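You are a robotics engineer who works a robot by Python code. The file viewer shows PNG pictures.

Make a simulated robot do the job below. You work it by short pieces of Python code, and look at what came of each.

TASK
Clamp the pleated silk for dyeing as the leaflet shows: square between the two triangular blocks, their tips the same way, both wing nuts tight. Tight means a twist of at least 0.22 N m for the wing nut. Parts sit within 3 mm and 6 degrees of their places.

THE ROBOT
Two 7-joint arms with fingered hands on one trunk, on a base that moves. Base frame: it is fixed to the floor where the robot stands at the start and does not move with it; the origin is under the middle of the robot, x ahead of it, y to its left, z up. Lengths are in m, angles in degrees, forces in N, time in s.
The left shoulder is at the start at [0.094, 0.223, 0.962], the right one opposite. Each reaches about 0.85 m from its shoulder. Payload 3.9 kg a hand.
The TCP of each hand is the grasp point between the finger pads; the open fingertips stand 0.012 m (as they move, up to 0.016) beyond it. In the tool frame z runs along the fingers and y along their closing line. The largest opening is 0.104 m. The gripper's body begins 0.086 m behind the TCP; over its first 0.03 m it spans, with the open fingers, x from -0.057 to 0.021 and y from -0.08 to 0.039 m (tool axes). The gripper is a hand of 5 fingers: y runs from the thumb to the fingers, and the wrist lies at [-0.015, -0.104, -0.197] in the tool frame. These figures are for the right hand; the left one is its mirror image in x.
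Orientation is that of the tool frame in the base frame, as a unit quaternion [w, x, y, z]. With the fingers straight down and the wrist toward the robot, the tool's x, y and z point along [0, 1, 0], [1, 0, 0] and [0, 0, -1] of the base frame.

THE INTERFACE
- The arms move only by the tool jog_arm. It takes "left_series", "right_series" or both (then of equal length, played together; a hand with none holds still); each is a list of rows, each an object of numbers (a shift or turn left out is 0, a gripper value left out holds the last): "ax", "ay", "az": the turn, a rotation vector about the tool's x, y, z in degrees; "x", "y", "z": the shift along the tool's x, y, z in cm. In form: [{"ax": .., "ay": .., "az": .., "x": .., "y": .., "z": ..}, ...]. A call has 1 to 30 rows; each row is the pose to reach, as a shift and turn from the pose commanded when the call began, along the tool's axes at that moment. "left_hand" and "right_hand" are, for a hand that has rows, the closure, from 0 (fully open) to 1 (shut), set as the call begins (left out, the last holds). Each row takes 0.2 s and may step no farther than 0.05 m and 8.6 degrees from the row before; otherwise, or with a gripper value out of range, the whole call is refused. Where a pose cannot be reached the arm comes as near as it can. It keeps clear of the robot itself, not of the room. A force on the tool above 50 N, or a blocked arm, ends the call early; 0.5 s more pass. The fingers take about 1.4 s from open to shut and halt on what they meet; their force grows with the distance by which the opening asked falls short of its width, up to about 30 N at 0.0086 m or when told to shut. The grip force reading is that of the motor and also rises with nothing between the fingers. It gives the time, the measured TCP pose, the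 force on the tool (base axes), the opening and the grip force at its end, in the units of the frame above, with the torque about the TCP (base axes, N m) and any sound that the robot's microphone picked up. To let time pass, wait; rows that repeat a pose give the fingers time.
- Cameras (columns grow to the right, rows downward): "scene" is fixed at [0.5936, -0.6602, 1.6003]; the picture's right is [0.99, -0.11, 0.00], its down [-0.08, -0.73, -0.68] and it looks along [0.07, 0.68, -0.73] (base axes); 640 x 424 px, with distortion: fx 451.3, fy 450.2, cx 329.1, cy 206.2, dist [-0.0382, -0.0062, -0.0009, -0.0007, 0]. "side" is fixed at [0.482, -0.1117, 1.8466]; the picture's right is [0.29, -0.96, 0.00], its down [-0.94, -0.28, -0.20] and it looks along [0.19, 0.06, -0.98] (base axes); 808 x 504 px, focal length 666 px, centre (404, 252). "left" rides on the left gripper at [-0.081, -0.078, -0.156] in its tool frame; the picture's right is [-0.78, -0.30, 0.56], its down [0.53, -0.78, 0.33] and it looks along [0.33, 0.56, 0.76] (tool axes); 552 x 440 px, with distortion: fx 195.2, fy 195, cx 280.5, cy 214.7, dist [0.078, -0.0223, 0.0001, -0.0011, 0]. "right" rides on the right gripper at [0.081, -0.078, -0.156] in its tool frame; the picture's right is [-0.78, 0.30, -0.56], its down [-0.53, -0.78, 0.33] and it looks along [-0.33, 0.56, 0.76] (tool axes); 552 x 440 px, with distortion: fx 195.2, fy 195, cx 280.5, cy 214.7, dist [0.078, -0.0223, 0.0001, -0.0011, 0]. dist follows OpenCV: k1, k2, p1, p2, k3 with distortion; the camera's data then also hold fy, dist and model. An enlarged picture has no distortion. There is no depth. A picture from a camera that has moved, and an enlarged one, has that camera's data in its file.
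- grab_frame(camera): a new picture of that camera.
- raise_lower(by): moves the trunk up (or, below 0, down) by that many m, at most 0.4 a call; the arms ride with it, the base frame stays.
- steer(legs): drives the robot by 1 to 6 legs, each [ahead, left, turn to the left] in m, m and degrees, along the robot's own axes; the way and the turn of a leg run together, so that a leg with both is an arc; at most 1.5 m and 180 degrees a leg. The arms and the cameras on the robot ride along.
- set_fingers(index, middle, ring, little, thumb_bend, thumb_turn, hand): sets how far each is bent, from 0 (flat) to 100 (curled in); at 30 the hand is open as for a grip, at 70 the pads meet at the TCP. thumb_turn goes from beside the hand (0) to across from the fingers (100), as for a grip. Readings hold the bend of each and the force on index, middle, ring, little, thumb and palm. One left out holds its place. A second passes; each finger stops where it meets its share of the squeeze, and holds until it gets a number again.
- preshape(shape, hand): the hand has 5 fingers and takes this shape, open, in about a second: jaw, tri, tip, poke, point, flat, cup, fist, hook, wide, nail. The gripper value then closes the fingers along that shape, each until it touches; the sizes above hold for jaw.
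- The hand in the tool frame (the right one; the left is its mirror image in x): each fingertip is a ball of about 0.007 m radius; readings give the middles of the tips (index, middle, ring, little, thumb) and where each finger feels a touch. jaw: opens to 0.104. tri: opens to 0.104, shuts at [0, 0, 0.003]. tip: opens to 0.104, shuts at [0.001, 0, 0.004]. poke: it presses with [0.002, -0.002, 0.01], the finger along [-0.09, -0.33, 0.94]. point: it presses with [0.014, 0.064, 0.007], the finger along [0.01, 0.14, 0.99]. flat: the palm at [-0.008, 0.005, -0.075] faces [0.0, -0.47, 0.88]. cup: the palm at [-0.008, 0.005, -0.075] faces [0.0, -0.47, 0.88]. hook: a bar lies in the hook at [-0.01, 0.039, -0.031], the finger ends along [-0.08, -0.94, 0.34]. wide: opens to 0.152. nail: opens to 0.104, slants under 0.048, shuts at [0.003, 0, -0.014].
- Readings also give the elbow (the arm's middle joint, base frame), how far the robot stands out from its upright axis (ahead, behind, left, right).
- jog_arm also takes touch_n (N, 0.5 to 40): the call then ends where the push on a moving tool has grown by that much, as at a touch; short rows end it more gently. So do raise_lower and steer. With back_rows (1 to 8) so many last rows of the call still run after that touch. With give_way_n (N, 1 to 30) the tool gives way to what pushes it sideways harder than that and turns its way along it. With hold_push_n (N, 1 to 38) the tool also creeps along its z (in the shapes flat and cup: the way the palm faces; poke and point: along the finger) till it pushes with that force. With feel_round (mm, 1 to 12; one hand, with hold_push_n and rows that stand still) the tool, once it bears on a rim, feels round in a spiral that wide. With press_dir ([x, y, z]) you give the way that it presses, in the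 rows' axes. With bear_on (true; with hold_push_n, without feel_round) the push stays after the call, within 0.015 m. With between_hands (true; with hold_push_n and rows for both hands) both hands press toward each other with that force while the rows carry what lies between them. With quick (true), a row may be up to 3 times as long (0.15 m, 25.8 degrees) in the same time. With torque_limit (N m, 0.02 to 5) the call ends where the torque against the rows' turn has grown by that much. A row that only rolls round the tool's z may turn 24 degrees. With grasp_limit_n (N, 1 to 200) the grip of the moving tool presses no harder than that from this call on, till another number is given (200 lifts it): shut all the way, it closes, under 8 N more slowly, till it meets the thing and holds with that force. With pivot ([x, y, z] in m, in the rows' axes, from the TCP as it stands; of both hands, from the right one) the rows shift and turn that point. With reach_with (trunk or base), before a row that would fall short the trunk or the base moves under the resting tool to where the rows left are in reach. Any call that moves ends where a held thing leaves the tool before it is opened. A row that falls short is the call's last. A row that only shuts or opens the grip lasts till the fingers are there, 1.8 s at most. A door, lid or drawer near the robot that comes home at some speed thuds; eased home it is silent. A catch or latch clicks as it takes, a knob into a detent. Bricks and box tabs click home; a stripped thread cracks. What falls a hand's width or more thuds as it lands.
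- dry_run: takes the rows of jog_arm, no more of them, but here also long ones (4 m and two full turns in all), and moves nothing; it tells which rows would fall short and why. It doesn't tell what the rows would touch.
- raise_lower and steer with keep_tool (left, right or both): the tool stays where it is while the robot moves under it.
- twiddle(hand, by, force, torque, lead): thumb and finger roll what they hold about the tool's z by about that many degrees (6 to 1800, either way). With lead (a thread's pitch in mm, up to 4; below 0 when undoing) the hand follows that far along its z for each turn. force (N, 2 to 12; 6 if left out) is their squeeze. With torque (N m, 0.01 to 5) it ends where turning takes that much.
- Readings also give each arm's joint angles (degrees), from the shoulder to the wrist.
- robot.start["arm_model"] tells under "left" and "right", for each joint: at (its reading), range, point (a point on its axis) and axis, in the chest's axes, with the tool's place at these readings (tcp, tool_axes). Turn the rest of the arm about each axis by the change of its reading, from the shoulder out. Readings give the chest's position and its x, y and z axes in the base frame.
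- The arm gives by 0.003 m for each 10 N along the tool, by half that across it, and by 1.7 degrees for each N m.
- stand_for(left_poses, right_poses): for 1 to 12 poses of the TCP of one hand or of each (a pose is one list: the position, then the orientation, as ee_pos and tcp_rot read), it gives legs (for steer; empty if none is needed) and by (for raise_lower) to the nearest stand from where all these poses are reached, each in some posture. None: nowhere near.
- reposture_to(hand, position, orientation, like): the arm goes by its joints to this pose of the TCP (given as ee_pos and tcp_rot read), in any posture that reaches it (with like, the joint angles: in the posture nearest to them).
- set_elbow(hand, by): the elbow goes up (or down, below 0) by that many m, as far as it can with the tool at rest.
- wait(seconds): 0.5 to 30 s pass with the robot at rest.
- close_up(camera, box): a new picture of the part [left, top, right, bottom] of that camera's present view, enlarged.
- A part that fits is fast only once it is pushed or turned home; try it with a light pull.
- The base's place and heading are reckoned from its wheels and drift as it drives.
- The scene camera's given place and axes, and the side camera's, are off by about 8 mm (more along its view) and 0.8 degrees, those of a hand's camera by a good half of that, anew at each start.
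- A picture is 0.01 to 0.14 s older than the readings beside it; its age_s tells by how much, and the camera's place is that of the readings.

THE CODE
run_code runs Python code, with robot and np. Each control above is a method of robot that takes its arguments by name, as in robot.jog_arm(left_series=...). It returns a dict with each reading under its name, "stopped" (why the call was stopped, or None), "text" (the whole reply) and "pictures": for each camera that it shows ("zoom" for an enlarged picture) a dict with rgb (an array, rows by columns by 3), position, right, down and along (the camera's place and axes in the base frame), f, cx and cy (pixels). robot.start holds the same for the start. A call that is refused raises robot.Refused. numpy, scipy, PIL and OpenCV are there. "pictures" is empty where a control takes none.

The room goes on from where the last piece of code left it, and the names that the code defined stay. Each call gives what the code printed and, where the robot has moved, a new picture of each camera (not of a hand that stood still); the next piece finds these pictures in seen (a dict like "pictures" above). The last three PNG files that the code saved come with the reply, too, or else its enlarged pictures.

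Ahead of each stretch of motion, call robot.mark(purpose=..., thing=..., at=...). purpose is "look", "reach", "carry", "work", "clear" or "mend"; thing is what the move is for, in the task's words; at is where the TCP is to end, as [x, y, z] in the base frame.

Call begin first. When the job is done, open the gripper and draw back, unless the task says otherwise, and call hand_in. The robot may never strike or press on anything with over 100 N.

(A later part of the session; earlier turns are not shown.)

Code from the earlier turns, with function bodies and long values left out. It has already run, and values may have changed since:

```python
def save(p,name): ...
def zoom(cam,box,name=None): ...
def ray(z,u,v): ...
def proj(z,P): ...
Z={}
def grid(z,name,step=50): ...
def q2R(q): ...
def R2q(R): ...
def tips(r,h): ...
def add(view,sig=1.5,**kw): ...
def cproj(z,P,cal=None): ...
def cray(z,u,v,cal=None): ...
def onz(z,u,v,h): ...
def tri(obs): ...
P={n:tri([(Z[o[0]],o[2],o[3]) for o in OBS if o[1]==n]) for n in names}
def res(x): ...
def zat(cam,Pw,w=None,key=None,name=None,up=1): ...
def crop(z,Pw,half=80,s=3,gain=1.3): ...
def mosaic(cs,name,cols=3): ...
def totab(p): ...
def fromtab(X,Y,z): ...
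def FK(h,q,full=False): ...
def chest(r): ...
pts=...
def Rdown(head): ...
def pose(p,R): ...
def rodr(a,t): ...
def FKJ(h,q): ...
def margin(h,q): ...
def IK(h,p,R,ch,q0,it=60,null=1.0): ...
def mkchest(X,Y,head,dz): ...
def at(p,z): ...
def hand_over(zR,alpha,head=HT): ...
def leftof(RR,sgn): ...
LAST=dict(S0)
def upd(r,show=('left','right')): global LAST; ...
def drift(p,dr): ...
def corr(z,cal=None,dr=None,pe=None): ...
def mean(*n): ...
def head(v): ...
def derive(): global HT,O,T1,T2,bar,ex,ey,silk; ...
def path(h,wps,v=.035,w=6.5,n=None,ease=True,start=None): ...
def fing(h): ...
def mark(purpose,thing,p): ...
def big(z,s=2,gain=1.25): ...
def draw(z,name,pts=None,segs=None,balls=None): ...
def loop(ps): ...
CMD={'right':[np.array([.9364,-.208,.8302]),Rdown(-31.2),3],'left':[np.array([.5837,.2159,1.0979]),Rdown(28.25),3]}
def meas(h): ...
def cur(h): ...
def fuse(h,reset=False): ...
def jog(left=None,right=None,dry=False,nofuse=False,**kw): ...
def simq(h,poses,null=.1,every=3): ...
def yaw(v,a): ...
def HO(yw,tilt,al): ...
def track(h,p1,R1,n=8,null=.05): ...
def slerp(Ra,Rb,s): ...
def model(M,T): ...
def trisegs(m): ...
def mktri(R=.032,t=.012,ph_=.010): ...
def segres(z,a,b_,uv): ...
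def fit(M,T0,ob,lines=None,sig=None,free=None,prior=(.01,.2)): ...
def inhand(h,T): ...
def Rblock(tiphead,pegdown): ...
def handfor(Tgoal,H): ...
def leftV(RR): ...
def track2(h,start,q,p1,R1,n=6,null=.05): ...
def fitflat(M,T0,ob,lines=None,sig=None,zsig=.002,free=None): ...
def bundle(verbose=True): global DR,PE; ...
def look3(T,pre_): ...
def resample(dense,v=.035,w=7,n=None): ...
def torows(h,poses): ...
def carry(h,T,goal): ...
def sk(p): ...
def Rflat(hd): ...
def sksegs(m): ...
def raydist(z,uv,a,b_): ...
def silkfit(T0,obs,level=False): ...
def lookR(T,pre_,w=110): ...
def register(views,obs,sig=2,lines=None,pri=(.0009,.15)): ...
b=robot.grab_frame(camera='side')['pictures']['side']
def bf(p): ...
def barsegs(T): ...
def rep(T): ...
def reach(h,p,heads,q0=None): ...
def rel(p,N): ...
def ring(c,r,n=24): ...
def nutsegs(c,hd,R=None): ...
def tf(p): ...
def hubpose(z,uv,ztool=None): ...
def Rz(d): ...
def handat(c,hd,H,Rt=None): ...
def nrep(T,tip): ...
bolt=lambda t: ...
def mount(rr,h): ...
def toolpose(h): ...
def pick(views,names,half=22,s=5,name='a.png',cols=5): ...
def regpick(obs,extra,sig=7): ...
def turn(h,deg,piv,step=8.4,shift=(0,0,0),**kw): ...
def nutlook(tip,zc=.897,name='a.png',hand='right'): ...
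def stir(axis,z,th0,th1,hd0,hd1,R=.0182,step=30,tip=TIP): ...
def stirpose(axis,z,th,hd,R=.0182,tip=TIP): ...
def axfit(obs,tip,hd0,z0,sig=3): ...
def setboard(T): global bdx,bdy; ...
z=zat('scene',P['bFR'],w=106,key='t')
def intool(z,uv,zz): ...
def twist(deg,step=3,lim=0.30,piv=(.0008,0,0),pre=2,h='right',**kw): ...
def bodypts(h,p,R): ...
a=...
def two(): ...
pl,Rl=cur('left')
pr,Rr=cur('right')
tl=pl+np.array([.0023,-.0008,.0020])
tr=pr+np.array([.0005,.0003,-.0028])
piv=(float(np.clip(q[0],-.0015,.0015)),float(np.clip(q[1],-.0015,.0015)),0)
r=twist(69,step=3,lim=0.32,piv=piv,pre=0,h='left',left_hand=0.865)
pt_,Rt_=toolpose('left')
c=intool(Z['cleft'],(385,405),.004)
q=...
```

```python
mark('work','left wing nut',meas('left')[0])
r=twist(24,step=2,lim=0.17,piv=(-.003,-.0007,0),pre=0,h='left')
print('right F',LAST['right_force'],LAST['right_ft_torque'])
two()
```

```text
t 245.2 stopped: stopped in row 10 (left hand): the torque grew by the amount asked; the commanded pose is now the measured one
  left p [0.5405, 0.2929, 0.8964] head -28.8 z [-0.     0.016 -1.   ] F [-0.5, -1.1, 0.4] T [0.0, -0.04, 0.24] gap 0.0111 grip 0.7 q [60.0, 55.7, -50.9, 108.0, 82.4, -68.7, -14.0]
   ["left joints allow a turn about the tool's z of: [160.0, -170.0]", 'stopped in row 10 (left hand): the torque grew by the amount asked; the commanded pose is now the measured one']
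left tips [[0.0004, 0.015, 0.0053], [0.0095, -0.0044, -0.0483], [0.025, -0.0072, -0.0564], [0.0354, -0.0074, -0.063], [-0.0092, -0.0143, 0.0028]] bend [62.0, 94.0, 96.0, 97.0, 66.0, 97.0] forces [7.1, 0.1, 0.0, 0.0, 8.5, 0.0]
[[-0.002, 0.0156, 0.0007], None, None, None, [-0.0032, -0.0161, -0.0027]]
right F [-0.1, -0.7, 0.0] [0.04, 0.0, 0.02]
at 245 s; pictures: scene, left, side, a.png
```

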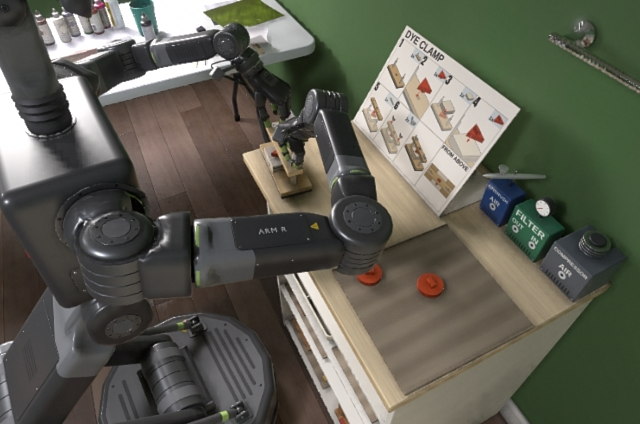

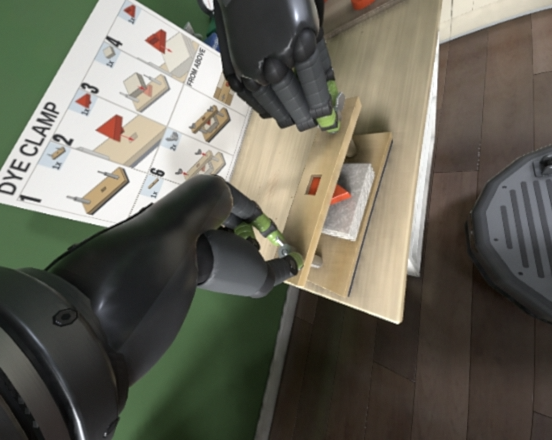

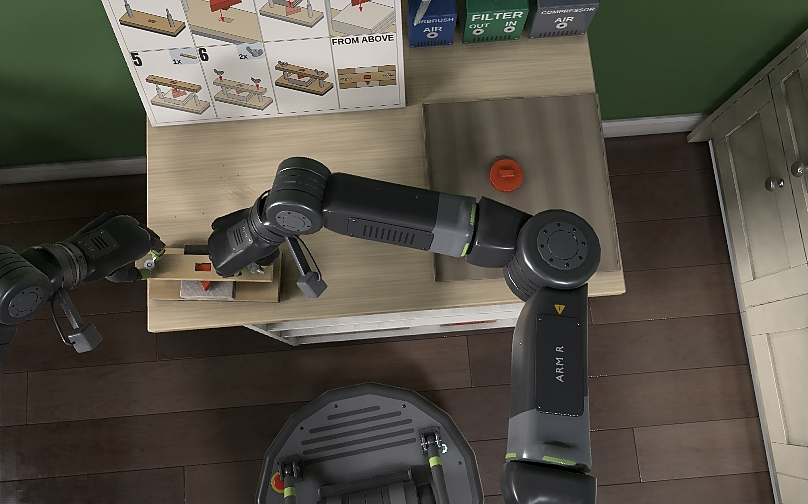

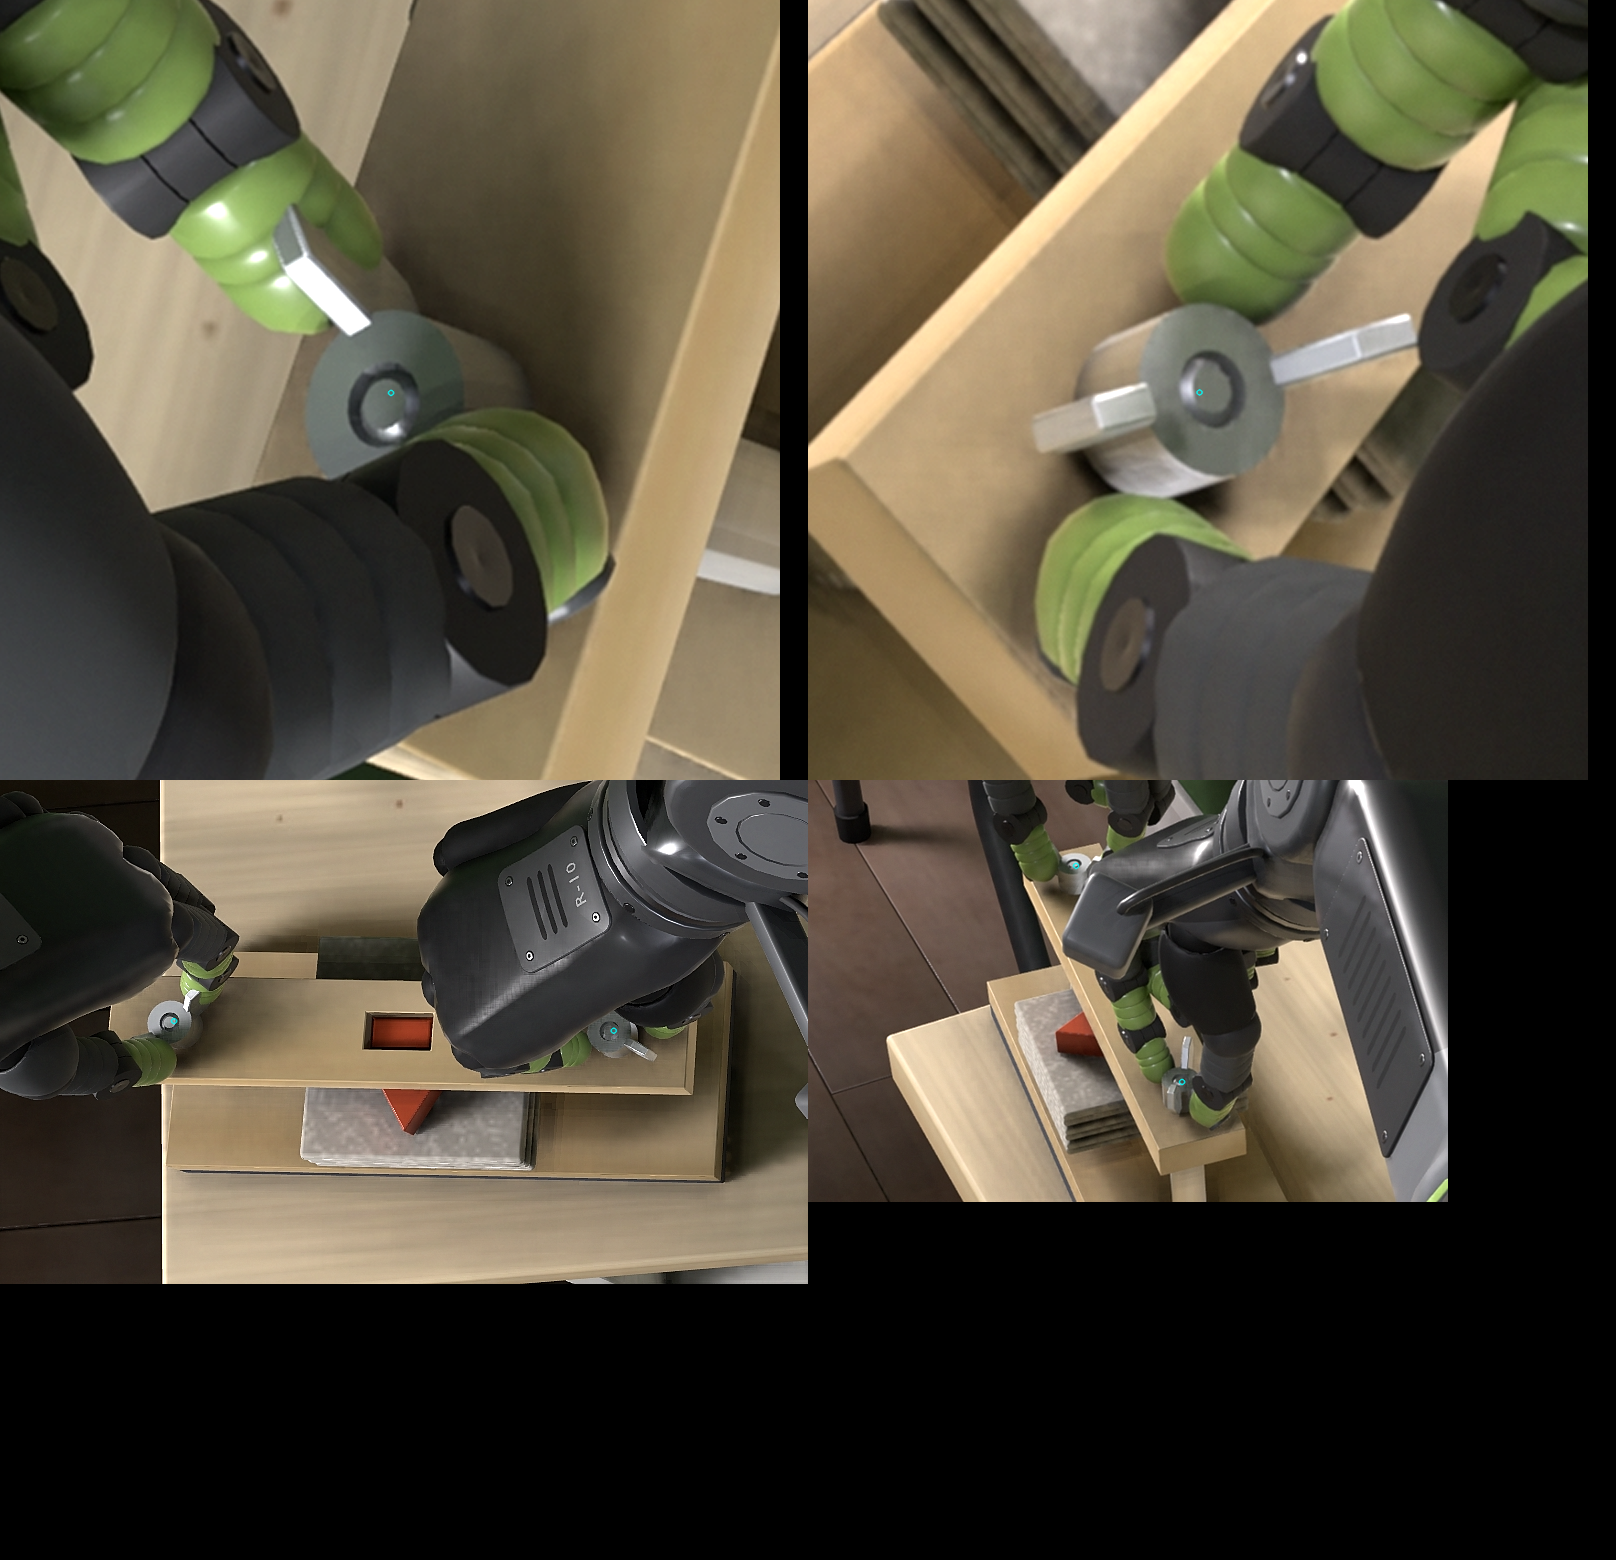

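```python
def wingang(h,hub,pts,zt):
    global pt_,Rt_
    pt_,Rt_=toolpose(h)
    c=intool(Z['c'+h],hub,zt); print('hub',(c*1000).round(1),'hand heading %.1f'%np.degrees(np.arctan2(Rt_[1,1],Rt_[0,1])))
    for nm,uv,dz in pts:
        q=intool(Z['c'+h],uv,zt-dz)-c; w=Rt_@q
        print('  ',nm,'r %.1f'%(np.hypot(*w[:2])*1000),'heading %.1f'%np.degrees(np.arctan2(w[1],w[0])))
wingang('left',(384,404),[('base',(360,328),0),('top in',(293,260),.0072),('top out',(290,210),.0078)],.004)
r=robot.wait(seconds=1.0); upd(r,['left']); fing('left'); print(r['text'])
two()
```

```text
hub [-3.4 -0.9  4. ] hand heading -28.9
   base r 6.8 heading -31.5
   top in r 11.3 heading -31.5
   top out r 15.1 heading -36.8
t 246.2 stopped: None
  left p [0.5393, 0.2922, 0.8966] head -28.8 z [-0.     0.016 -1.   ] F [-0.3, -2.5, -0.1] T [0.01, -0.06, 0.26] gap 0.0126 grip 1.9 q [59.9, 55.9, -50.8, 108.1, 82.4, -68.6, -14.1]
left tips [[0.0004, 0.015, 0.0053], [0.0095, -0.0044, -0.0483], [0.0249, -0.0071, -0.0568], [0.0358, -0.0078, -0.0639], [-0.009, -0.0133, 0.0029]] bend [62.0, 94.0, 96.0, 98.0, 65.0, 97.0] forces [7.4, 0.0, 0.0, 0.1, 8.2, 0.1]
clock: 246.2
left_ee_pos: [0.5393, 0.2922, 0.8966]
left_tcp_rot: [-0.007, 0.861, 0.509, 0.004]
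left_force: [-0.3, -2.5, -0.1]
left_mean force: [0.2, -1.38, -0.14]
left_ft_torque: [0.01, -0.06, 0.26]
left_finger_gap: 0.0126
left_grasp_force: 1.9
left_shape: tip
left_bend: [62.0, 94.0, 96.0, 98.0, 65.0, 97.0]
left_finger forces: [7.4, 0.0, 0.0, 0.1, 8.2, 0.1]
left_fingertips: [[0.0004, 0.015, 0.0053], [0.0095, -0.0044, -0.0483], [0.0249, -0.0071, -0.0568], [0.0358, -0.0078, -0.0639], [-0.009, -0.0133, 0.0029]]
left_touch: [[-0.0019, 0.0163, 0.0009], -, -, -, [-0.0027, -0.0144, -0.0019]]
left_joint angles: [59.9, 55.9, -50.8, 108.1, 82.4, -68.6, -14.1]
left_elbow: [0.1658, 0.414, 1.0267]
right_ee_pos: [0.5788, 0.1448, 0.8955]
right_tcp_rot: [-0.003, -0.301, 0.954, 0.003]
right_force: [-0.3, 0.5, -0.5]
right_mean force: [-0.04, -0.01, 0.57]
right_ft_torque: [0.0, -0.01, 0.01]
right_finger_gap: 0.0172
right_grasp_force: 0.0
right_shape: tip
right_bend: [62.0, 93.0, 95.0, 96.0, 63.0, 100.0]
right_finger forces: [0.3, 0.1, 0.1, 0.1, 0.1, 0.0]
right_fingertips: [[0.0003, 0.0157, 0.0044], [-0.009, -0.0029, -0.0469], [-0.0252, -0.0067, -0.0554], [-0.036, -0.0076, -0.0618], [0.0002, -0.0161, 0.0027]]
right_touch: [[0.003, 0.0177, 0.0129], -, -, -, -]
right_joint angles: [83.2, 21.2, -81.0, 91.4, 98.4, -62.3, -31.8]
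right_elbow: [0.6682, -0.2362, 1.0684]
trunk travel left (down, up): [-0.245, 0.146]
robot x, y, heading: [0.2172, -0.1074, 28.4]
stands out: [0.539, 0.395, 0.565, 0.389]
chest position: [0.2118, -0.1131, 1.1292]
chest axes: [[0.8788, 0.4705, -0.0796], [-0.472, 0.8816, -0.0009], [0.0698, 0.0384, 0.9968]]
at 246 s; pictures: scene, side, a.png
```

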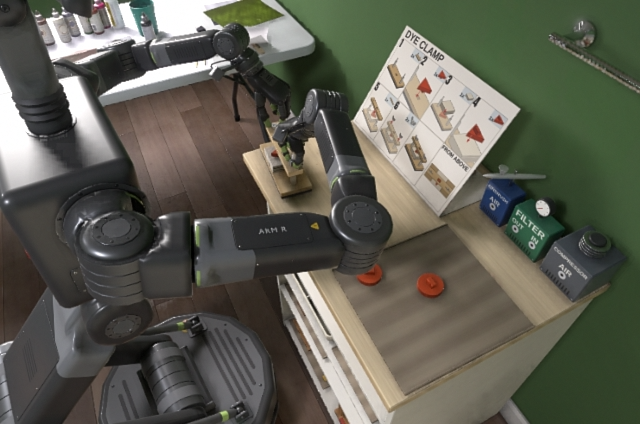

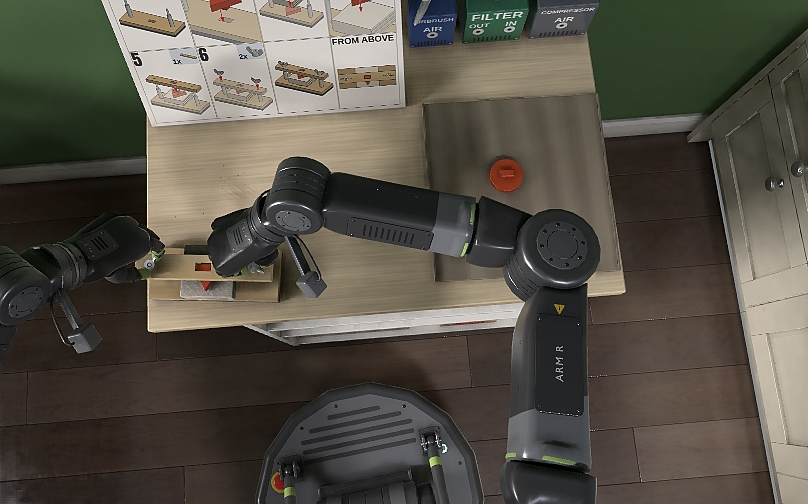

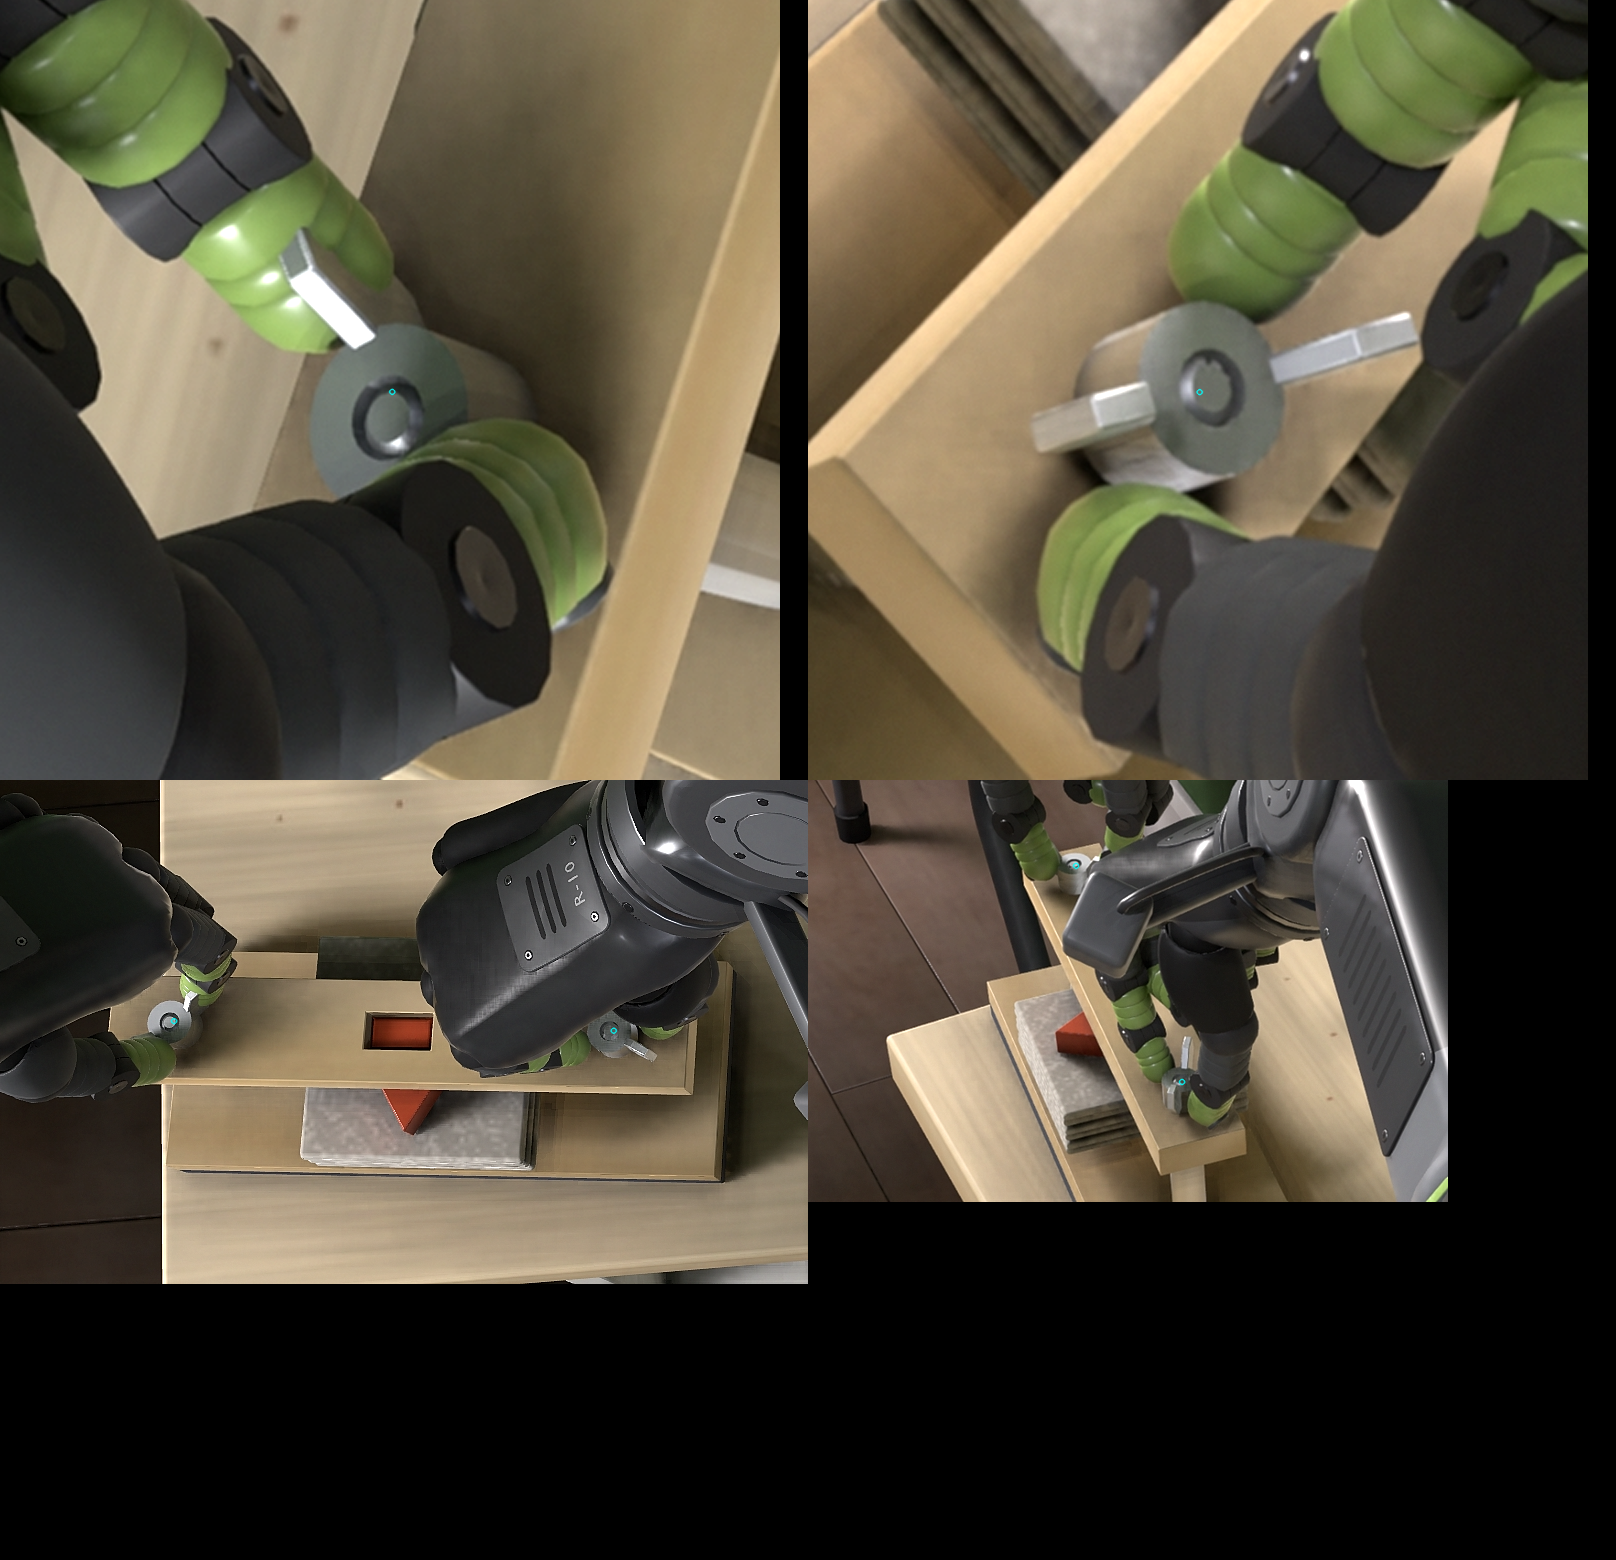

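```python
mark('work','left wing nut',meas('left')[0])
rows=[dict(az=float(a),z=0.06*min(1,(i+1)/4)) for i,a in enumerate(np.linspace(0,16,9)[1:])]
r=robot.jog_arm(left_series=rows,pivot=[-.0034,-.0009,0],torque_limit=0.28,left_hand=0.90); upd(r,['left']); fuse('left',True); fing('left'); print(r.get('left_touch'))
print('right F',LAST['right_force'],LAST['right_ft_torque'])
two()
```

```text
t 249.5 stopped: None
  left p [0.5419, 0.2941, 0.8965] head -44.6 z [ 0.008  0.018 -1.   ] F [5.5, 0.9, -0.3] T [0.03, -0.04, 0.53] gap 0.0083 grip 1.4 q [61.3, 52.9, -50.1, 101.2, 92.0, -73.9, -34.2]
left tips [[0.0004, 0.015, 0.0053], [0.0084, -0.0036, -0.0504], [0.0259, -0.0073, -0.0581], [0.0358, -0.0078, -0.0639], [-0.0104, -0.011, 0.0022]] bend [62.0, 95.0, 97.0, 98.0, 66.0, 96.0] forces [17.0, 0.0, 0.0, 0.0, 17.0, 0.0]
[[-0.0021, 0.0177, -0.002], None, None, None, [-0.0071, -0.0146, -0.0016]]
right F [0.0, 0.3, -0.1] [-0.02, 0.01, 0.01]
at 249 s; pictures: scene, left, side, a.png
```

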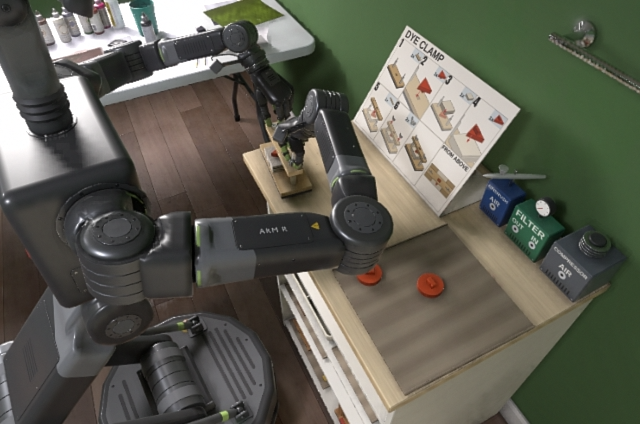

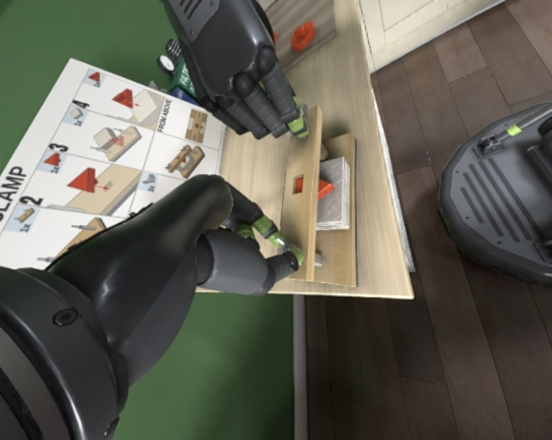

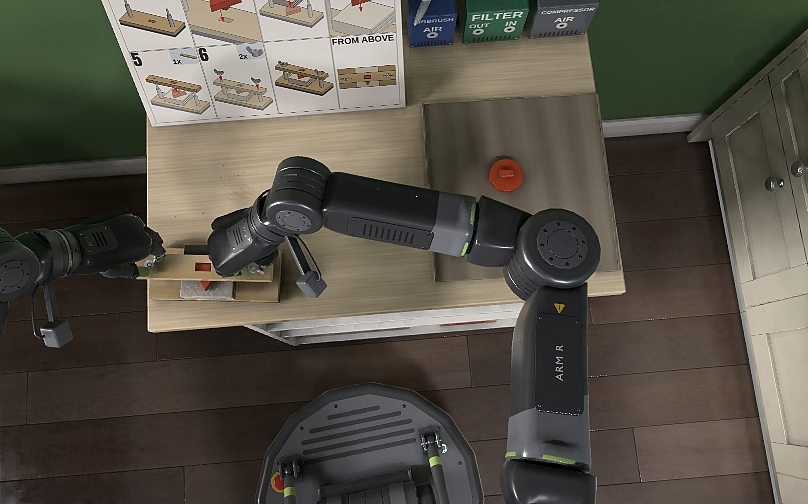

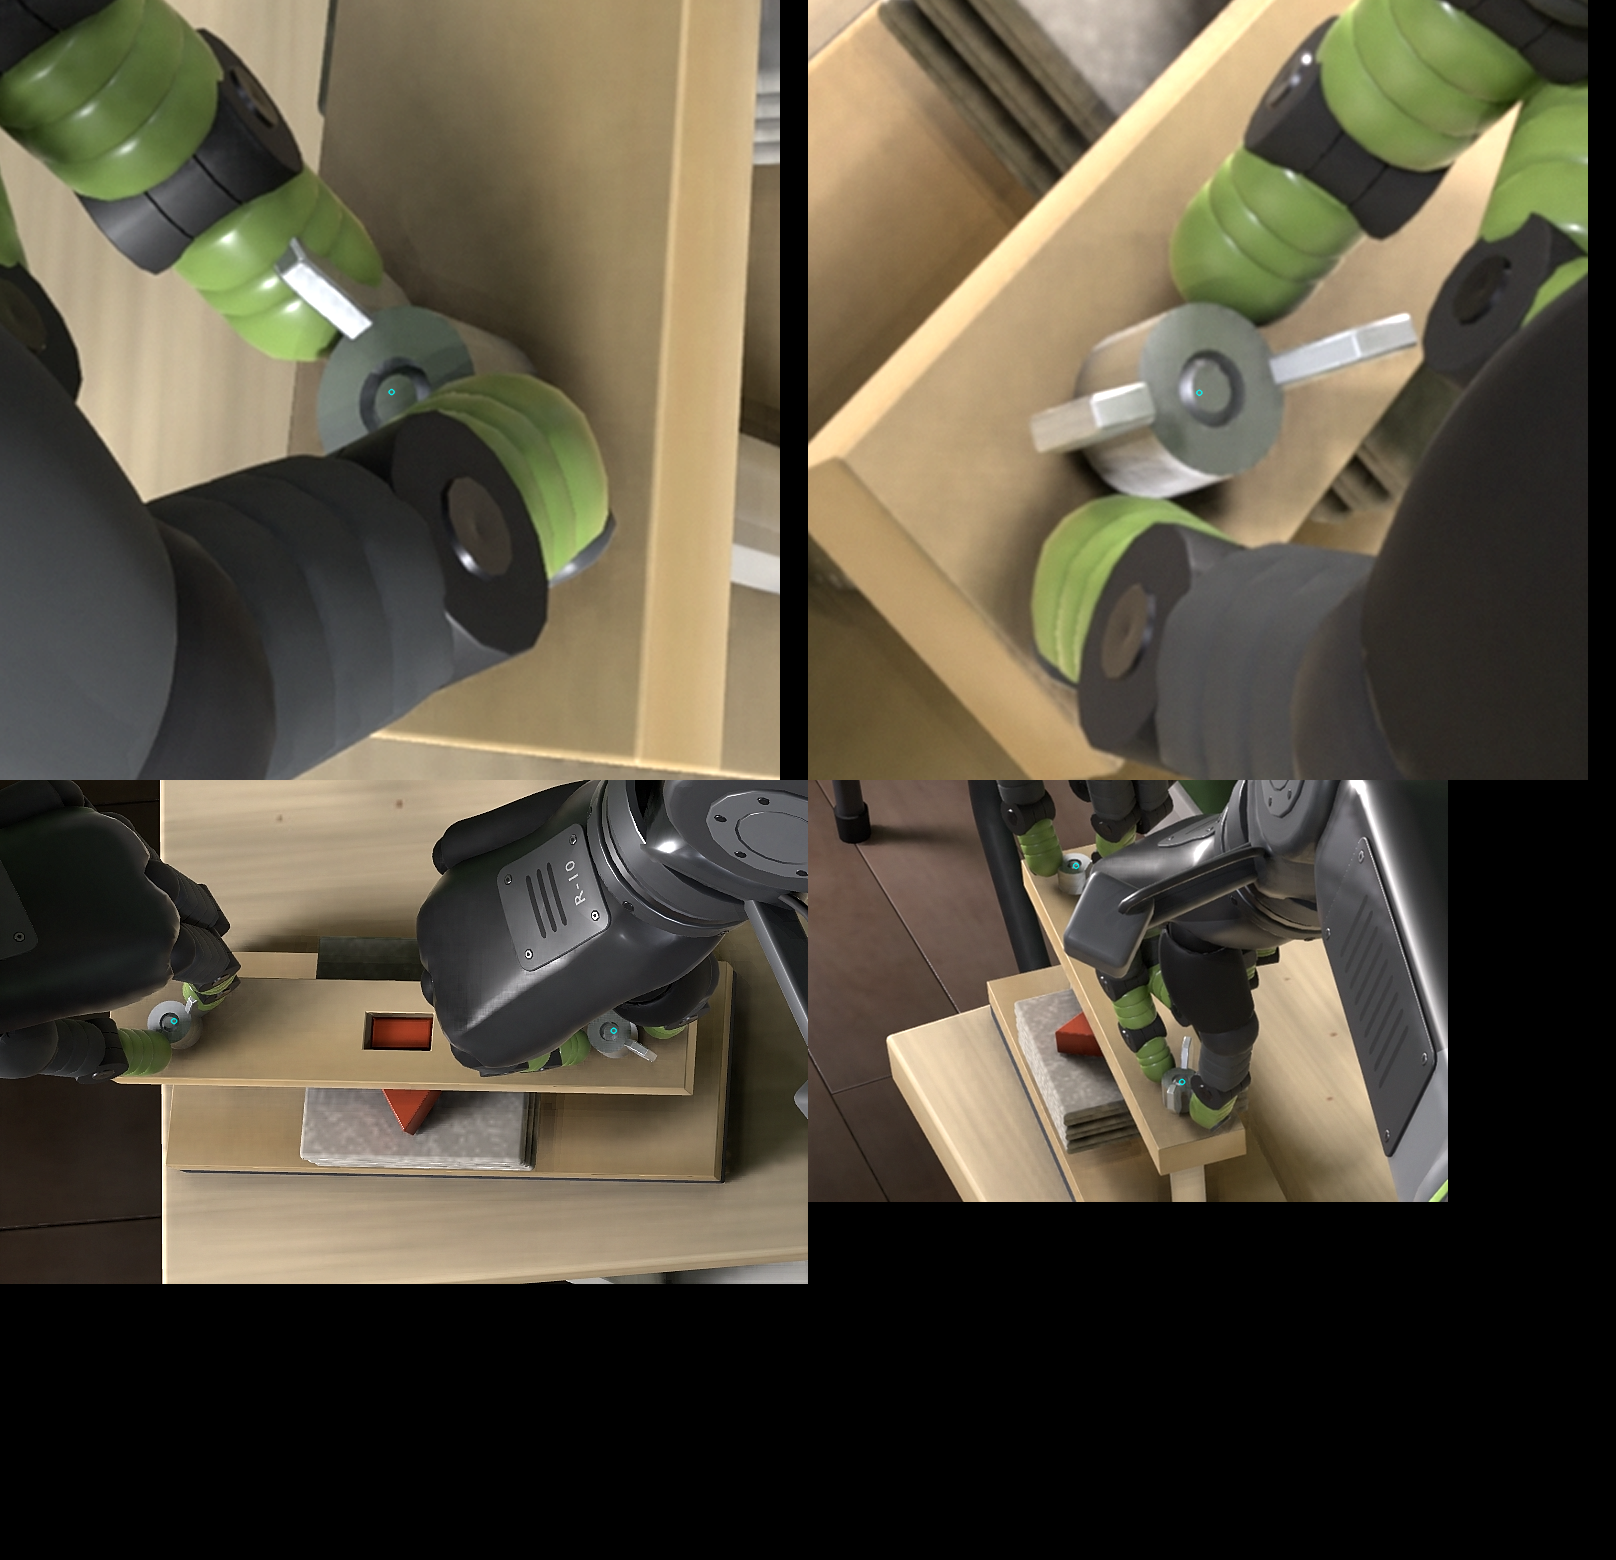

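```python
print([l for l in r['text'].split('\n') if not l.startswith(('left_','right_','clock','trunk','robot x','stands','chest'))]); print([k for k in r.keys() if 'sound' in k or 'heard' in k])
wingang('left',(395,396),[('base',(361,329),0),('top in',(294,265),.0072)],.004)
wingang('right',(402,389),[('base',(466,370),0),('top in',(548,346),.0072),('top out',(604,330),.0078),('top in2',(290,410),.0072)],.002)
print(meas('right')[0],meas('left')[0])
# dry run of the right twist
rows=[dict(az=float(a)) for a in np.linspace(0,96,25)[1:]]
print(robot.dry_run(right_series=rows)['text'])
```

```text
["left joints allow a turn about the tool's z of: [150.0, -180.0]"]
[]
hub [-5.7  0.1  4. ] hand heading -44.6
   base r 6.7 heading -38.0
   top in r 10.8 heading -41.0
hub [-0.   2.2  2. ] hand heading 125.0
   base r 7.1 heading 77.1
   top in r 10.9 heading 75.4
   top out r 17.0 heading 75.7
   top in2 r 16.1 heading -105.1
[0.579  0.1448 0.8956] [0.5419 0.2941 0.8965]
every row is in reach
right fingertips at the last pose, as now bent (base frame): [[0.593, 0.153, 0.89], [0.581, 0.136, 0.941], [0.586, 0.12, 0.949], [0.59, 0.11, 0.956], [0.565, 0.137, 0.892]]
at 249 s; pictures: scene, side
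```

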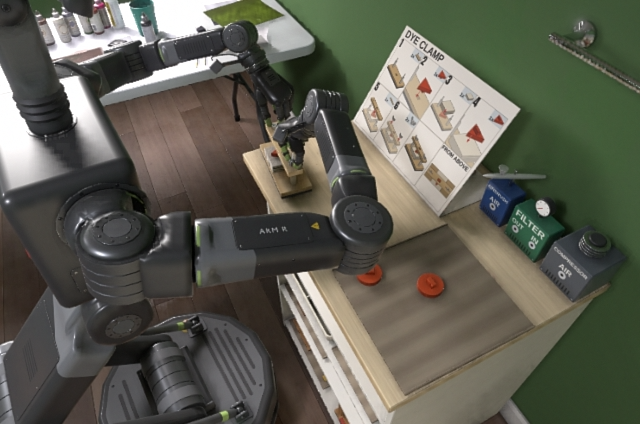

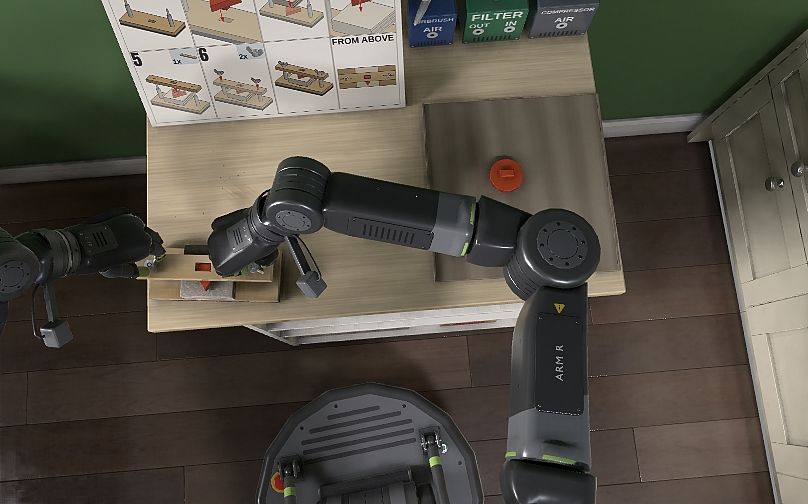

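```python
CMD['left'][0]=np.array([0.5413,0.2932,0.8962])
tl=np.array([0.5385,0.2899,0.8958])
mark('work','left wing nut',tl)
r=jog(left=path('left',[(tl,Rdown(-15))],w=7.5,n=5),left_hand=0.85)
fing('left'); print(r.get('left_touch'))
mark('work','right wing nut',meas('right')[0])
# right: slide 2 mm onto the hub's axis and 1 mm up during the first, free degrees, then turn about it
rows=[]
for i,a in enumerate(np.linspace(0,90,26)[1:]):
    k=min(1,(i+1)/3); rows.append(dict(az=float(a),x=0.0,y=0.16*k,z=-0.12*k))
r=robot.jog_arm(right_series=rows,torque_limit=0.38,right_hand=0.875); upd(r); fuse('right',True); fing('right'); print(r.get('right_touch'))
print([l for l in r['text'].split('\n') if not l.startswith(('left_','right_','clock','trunk','robot x','stands','chest'))])
two()
```

```text
t 251.8 stopped: None
  left p [0.5383, 0.2886, 0.8954] head -15.4 z [-0.002  0.003 -1.   ] F [0.1, 0.2, 1.3] T [-0.02, 0.0, 0.04] gap 0.0166 grip 0.1 q [58.3, 56.7, -50.6, 113.6, 72.3, -67.9, 5.0]
    left meas-cmd mm [-0.2 -1.3 -0.4] deg [0.18 0.14 0.44]
   ["left joints allow a turn about the tool's z of: [180.0, -150.0]"]
left tips [[-0.0001, 0.0158, 0.0041], [0.0094, -0.0023, -0.0469], [0.0256, -0.0066, -0.055], [0.0369, -0.0095, -0.0617], [0.0032, -0.0169, 0.0039]] bend [64.0, 93.0, 95.0, 97.0, 63.0, 100.0] forces [1.7, 0.0, 0.1, 0.0, 1.6, 0.0]
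[[-0.0037, 0.0128, 0.004], None, None, None, [0.0071, -0.0149, 0.0035]]
t 257.9 stopped: None
  left p [0.5383, 0.289, 0.8954] head -15.5 z [-0.003  0.    -1.   ] F [0.5, 1.0, 0.6] T [0.0, 0.02, 0.04] gap 0.0121 grip 1.3 q [58.6, 56.7, -50.6, 113.6, 72.4, -68.1, 5.0]
  right p [0.5768, 0.1486, 0.8968] head 35.5 z [-0.004  0.009 -1.   ] F [-0.9, 3.2, -1.0] T [0.05, -0.03, 0.28] gap 0.0095 grip 0.5 q [85.5, 12.9, -86.9, 110.2, 44.8, -92.2, 87.5]
right tips [[0.001, 0.0131, 0.0034], [-0.0078, -0.0032, -0.0494], [-0.0254, -0.0075, -0.0567], [-0.036, -0.0078, -0.0632], [-0.0055, -0.015, 0.0033]] bend [64.0, 94.0, 96.0, 97.0, 66.0, 100.0] forces [10.9, 0.1, 0.0, 0.1, 7.5, 0.1]
[[-0.0022, 0.0113, 0.0039], None, None, None, [-0.0016, -0.0164, -0.0021]]
["right joints allow a turn about the tool's z of: [100.0, -230.0]"]
at 258 s; pictures: scene, right, left, side, a.png
```

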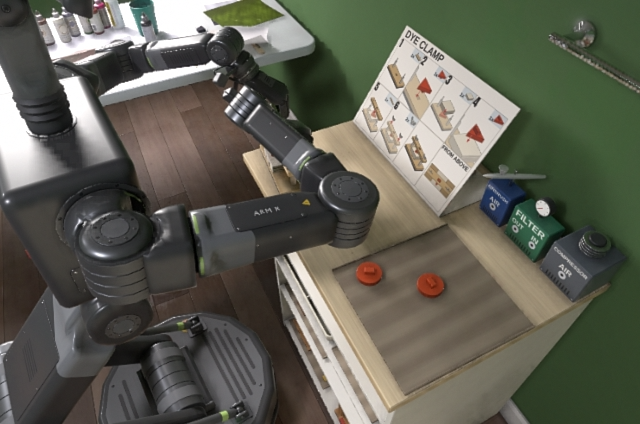

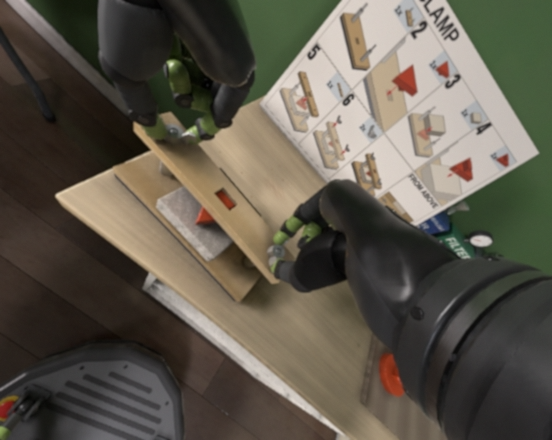

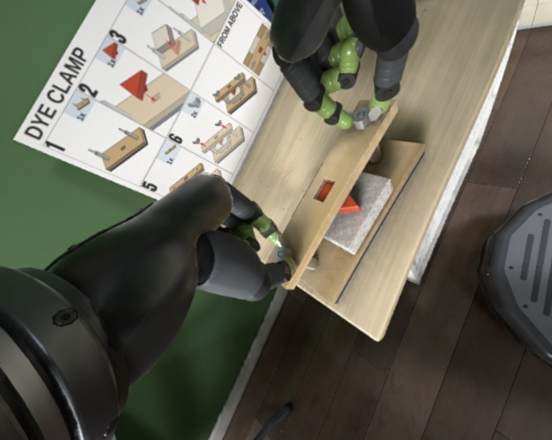

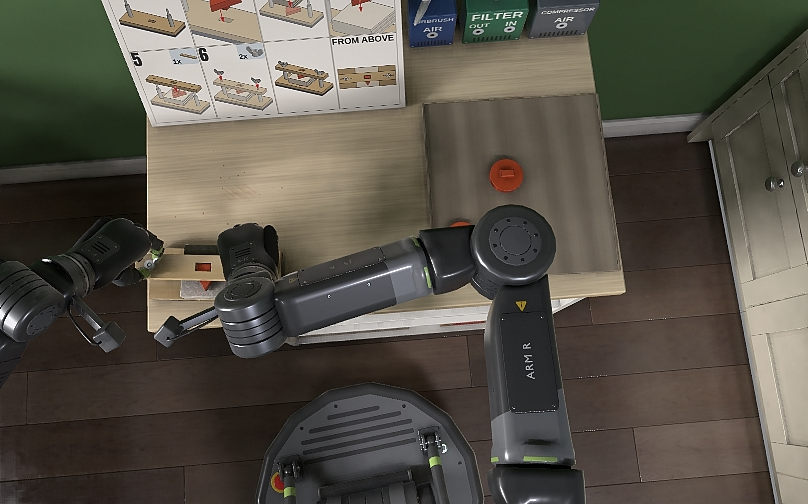

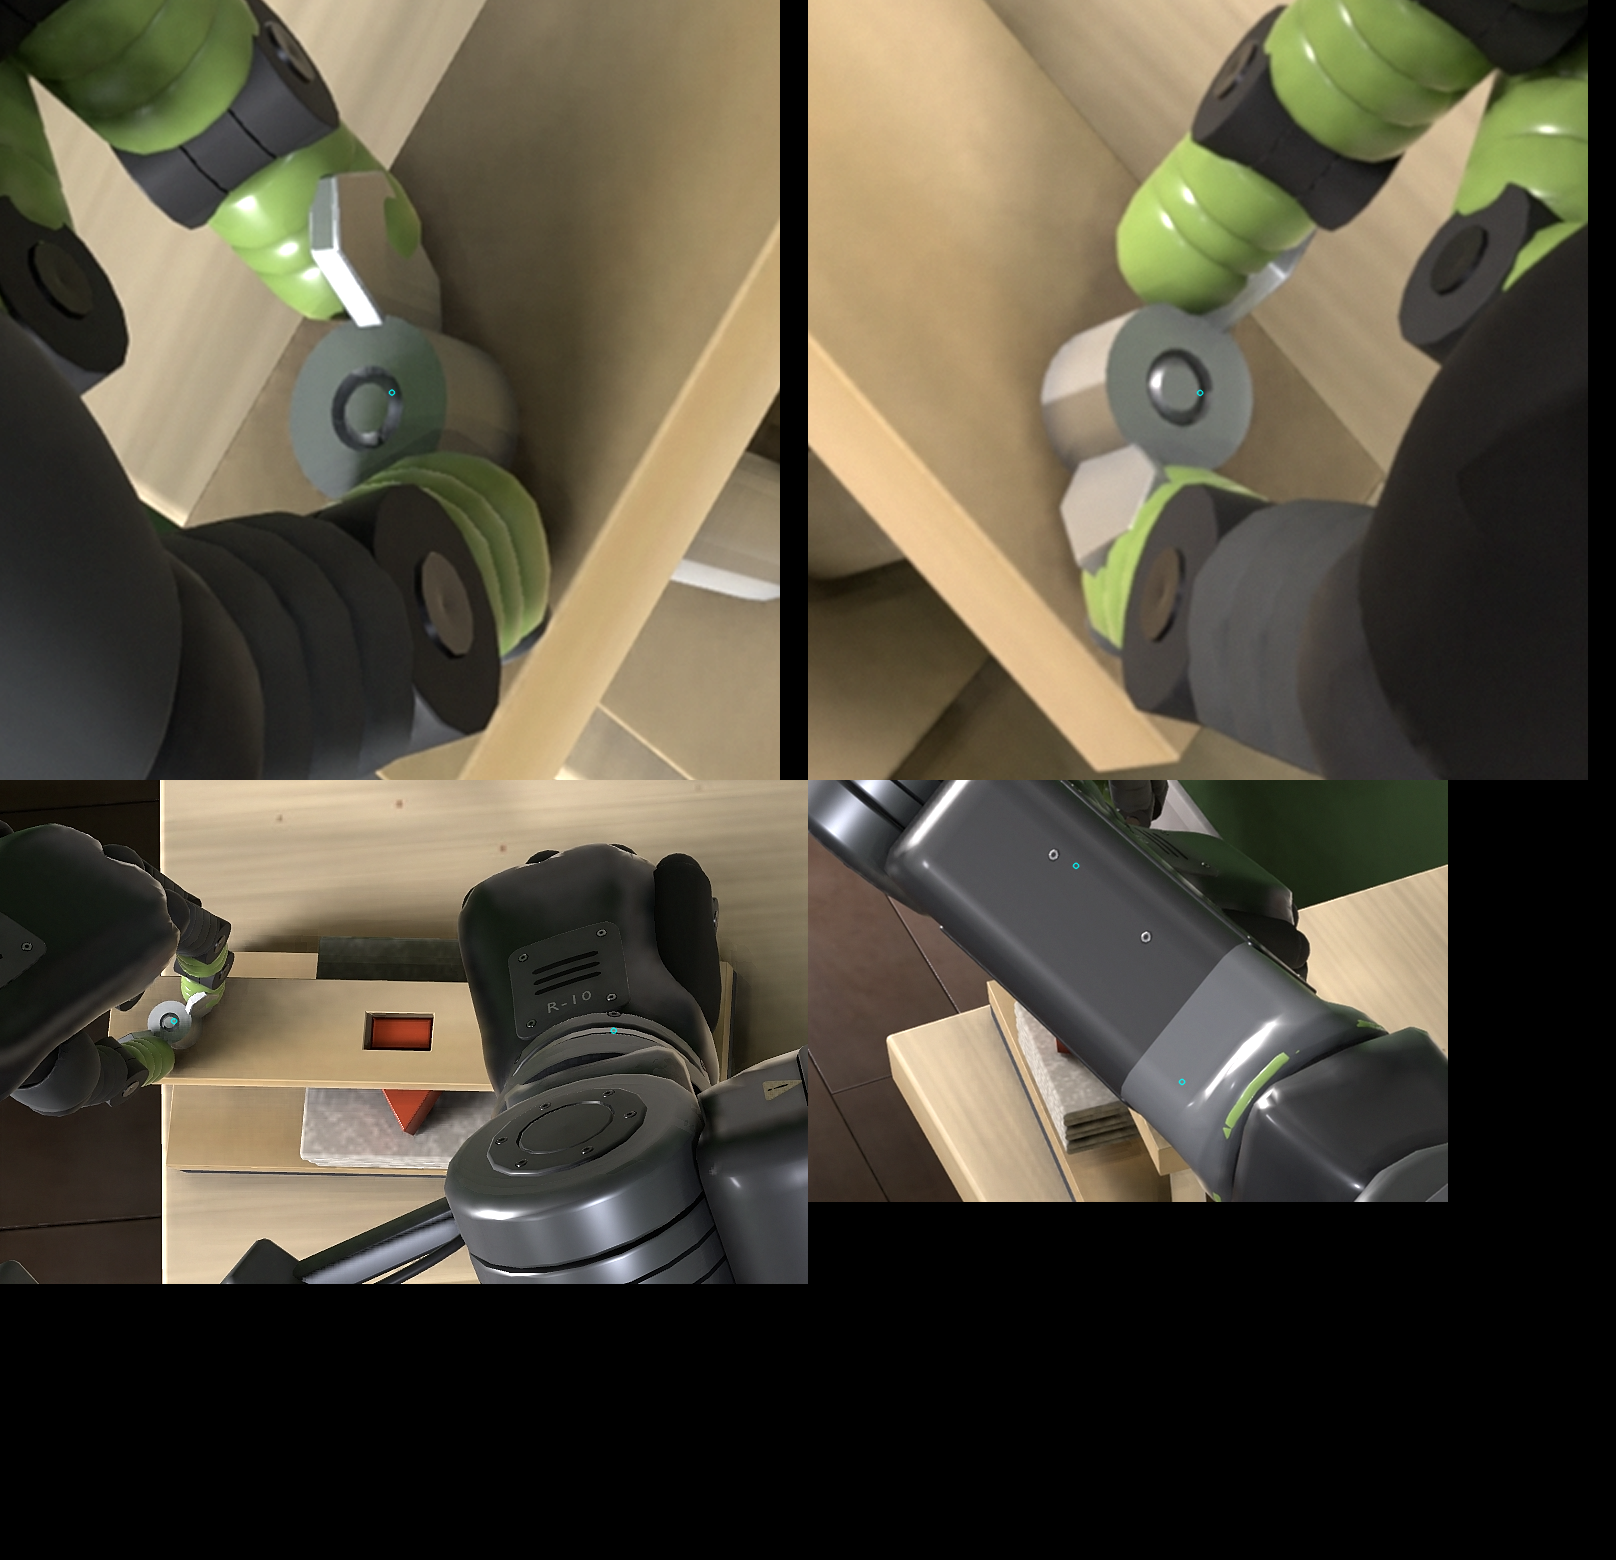

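```python
wingang('right',(371,387),[('base',(410,330),0)],.004)
pt_,Rt_=toolpose('right'); q=intool(Z['cright'],(371,387),.004)
rows=[dict(az=float(a)) for a in np.linspace(0,12,7)[1:]]
print(robot.dry_run(right_series=rows)['text'])
mark('work','right wing nut',meas('right')[0])
r=robot.jog_arm(right_series=rows,pivot=[float(q[0]),float(q[1]),0],torque_limit=0.17); upd(r); fuse('right',True); fing('right'); print(r.get('right_touch'))
print([l for l in r['text'].split('\n') if not l.startswith(('left_','right_','clock','trunk','robot x','stands','chest'))])
two()
```

```text
hub [-2.   0.4  4. ] hand heading 35.6
   base r 6.9 heading 20.5
every row is in reach
right fingertips at the last pose, as now bent (base frame): [[0.59, 0.152, 0.892], [0.579, 0.138, 0.945], [0.582, 0.12, 0.953], [0.586, 0.11, 0.958], [0.567, 0.135, 0.893]]
t 259.4 stopped: None
  left p [0.5396, 0.2897, 0.8944] head -15.5 z [-0.003  0.    -1.   ] F [1.0, 1.2, -0.2] T [-0.01, 0.01, 0.01] gap 0.0121 grip 0.7 q [58.6, 56.6, -50.6, 113.7, 72.4, -68.1, 5.0]
  right p [0.5772, 0.1491, 0.8968] head 23.5 z [-0.007  0.007 -1.   ] F [-0.6, 5.2, -0.5] T [0.11, 0.0, 0.32] gap 0.0095 grip 0.2 q [84.6, 8.9, -86.1, 107.3, 44.6, -101.0, 97.2]
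right tips [[0.0008, 0.012, 0.0037], [-0.0078, -0.0032, -0.0494], [-0.0254, -0.0075, -0.0567], [-0.036, -0.0078, -0.0632], [-0.0084, -0.0147, 0.0035]] bend [65.0, 94.0, 96.0, 97.0, 66.0, 100.0] forces [14.0, 0.1, 0.1, 0.0, 8.8, 0.0]
[[-0.0014, 0.0122, 0.004], None, None, None, [-0.0022, -0.0171, -0.0034]]
["right joints allow a turn about the tool's z of: [90.0, -240.0]"]
at 259 s; pictures: scene, right, side, a.png
```

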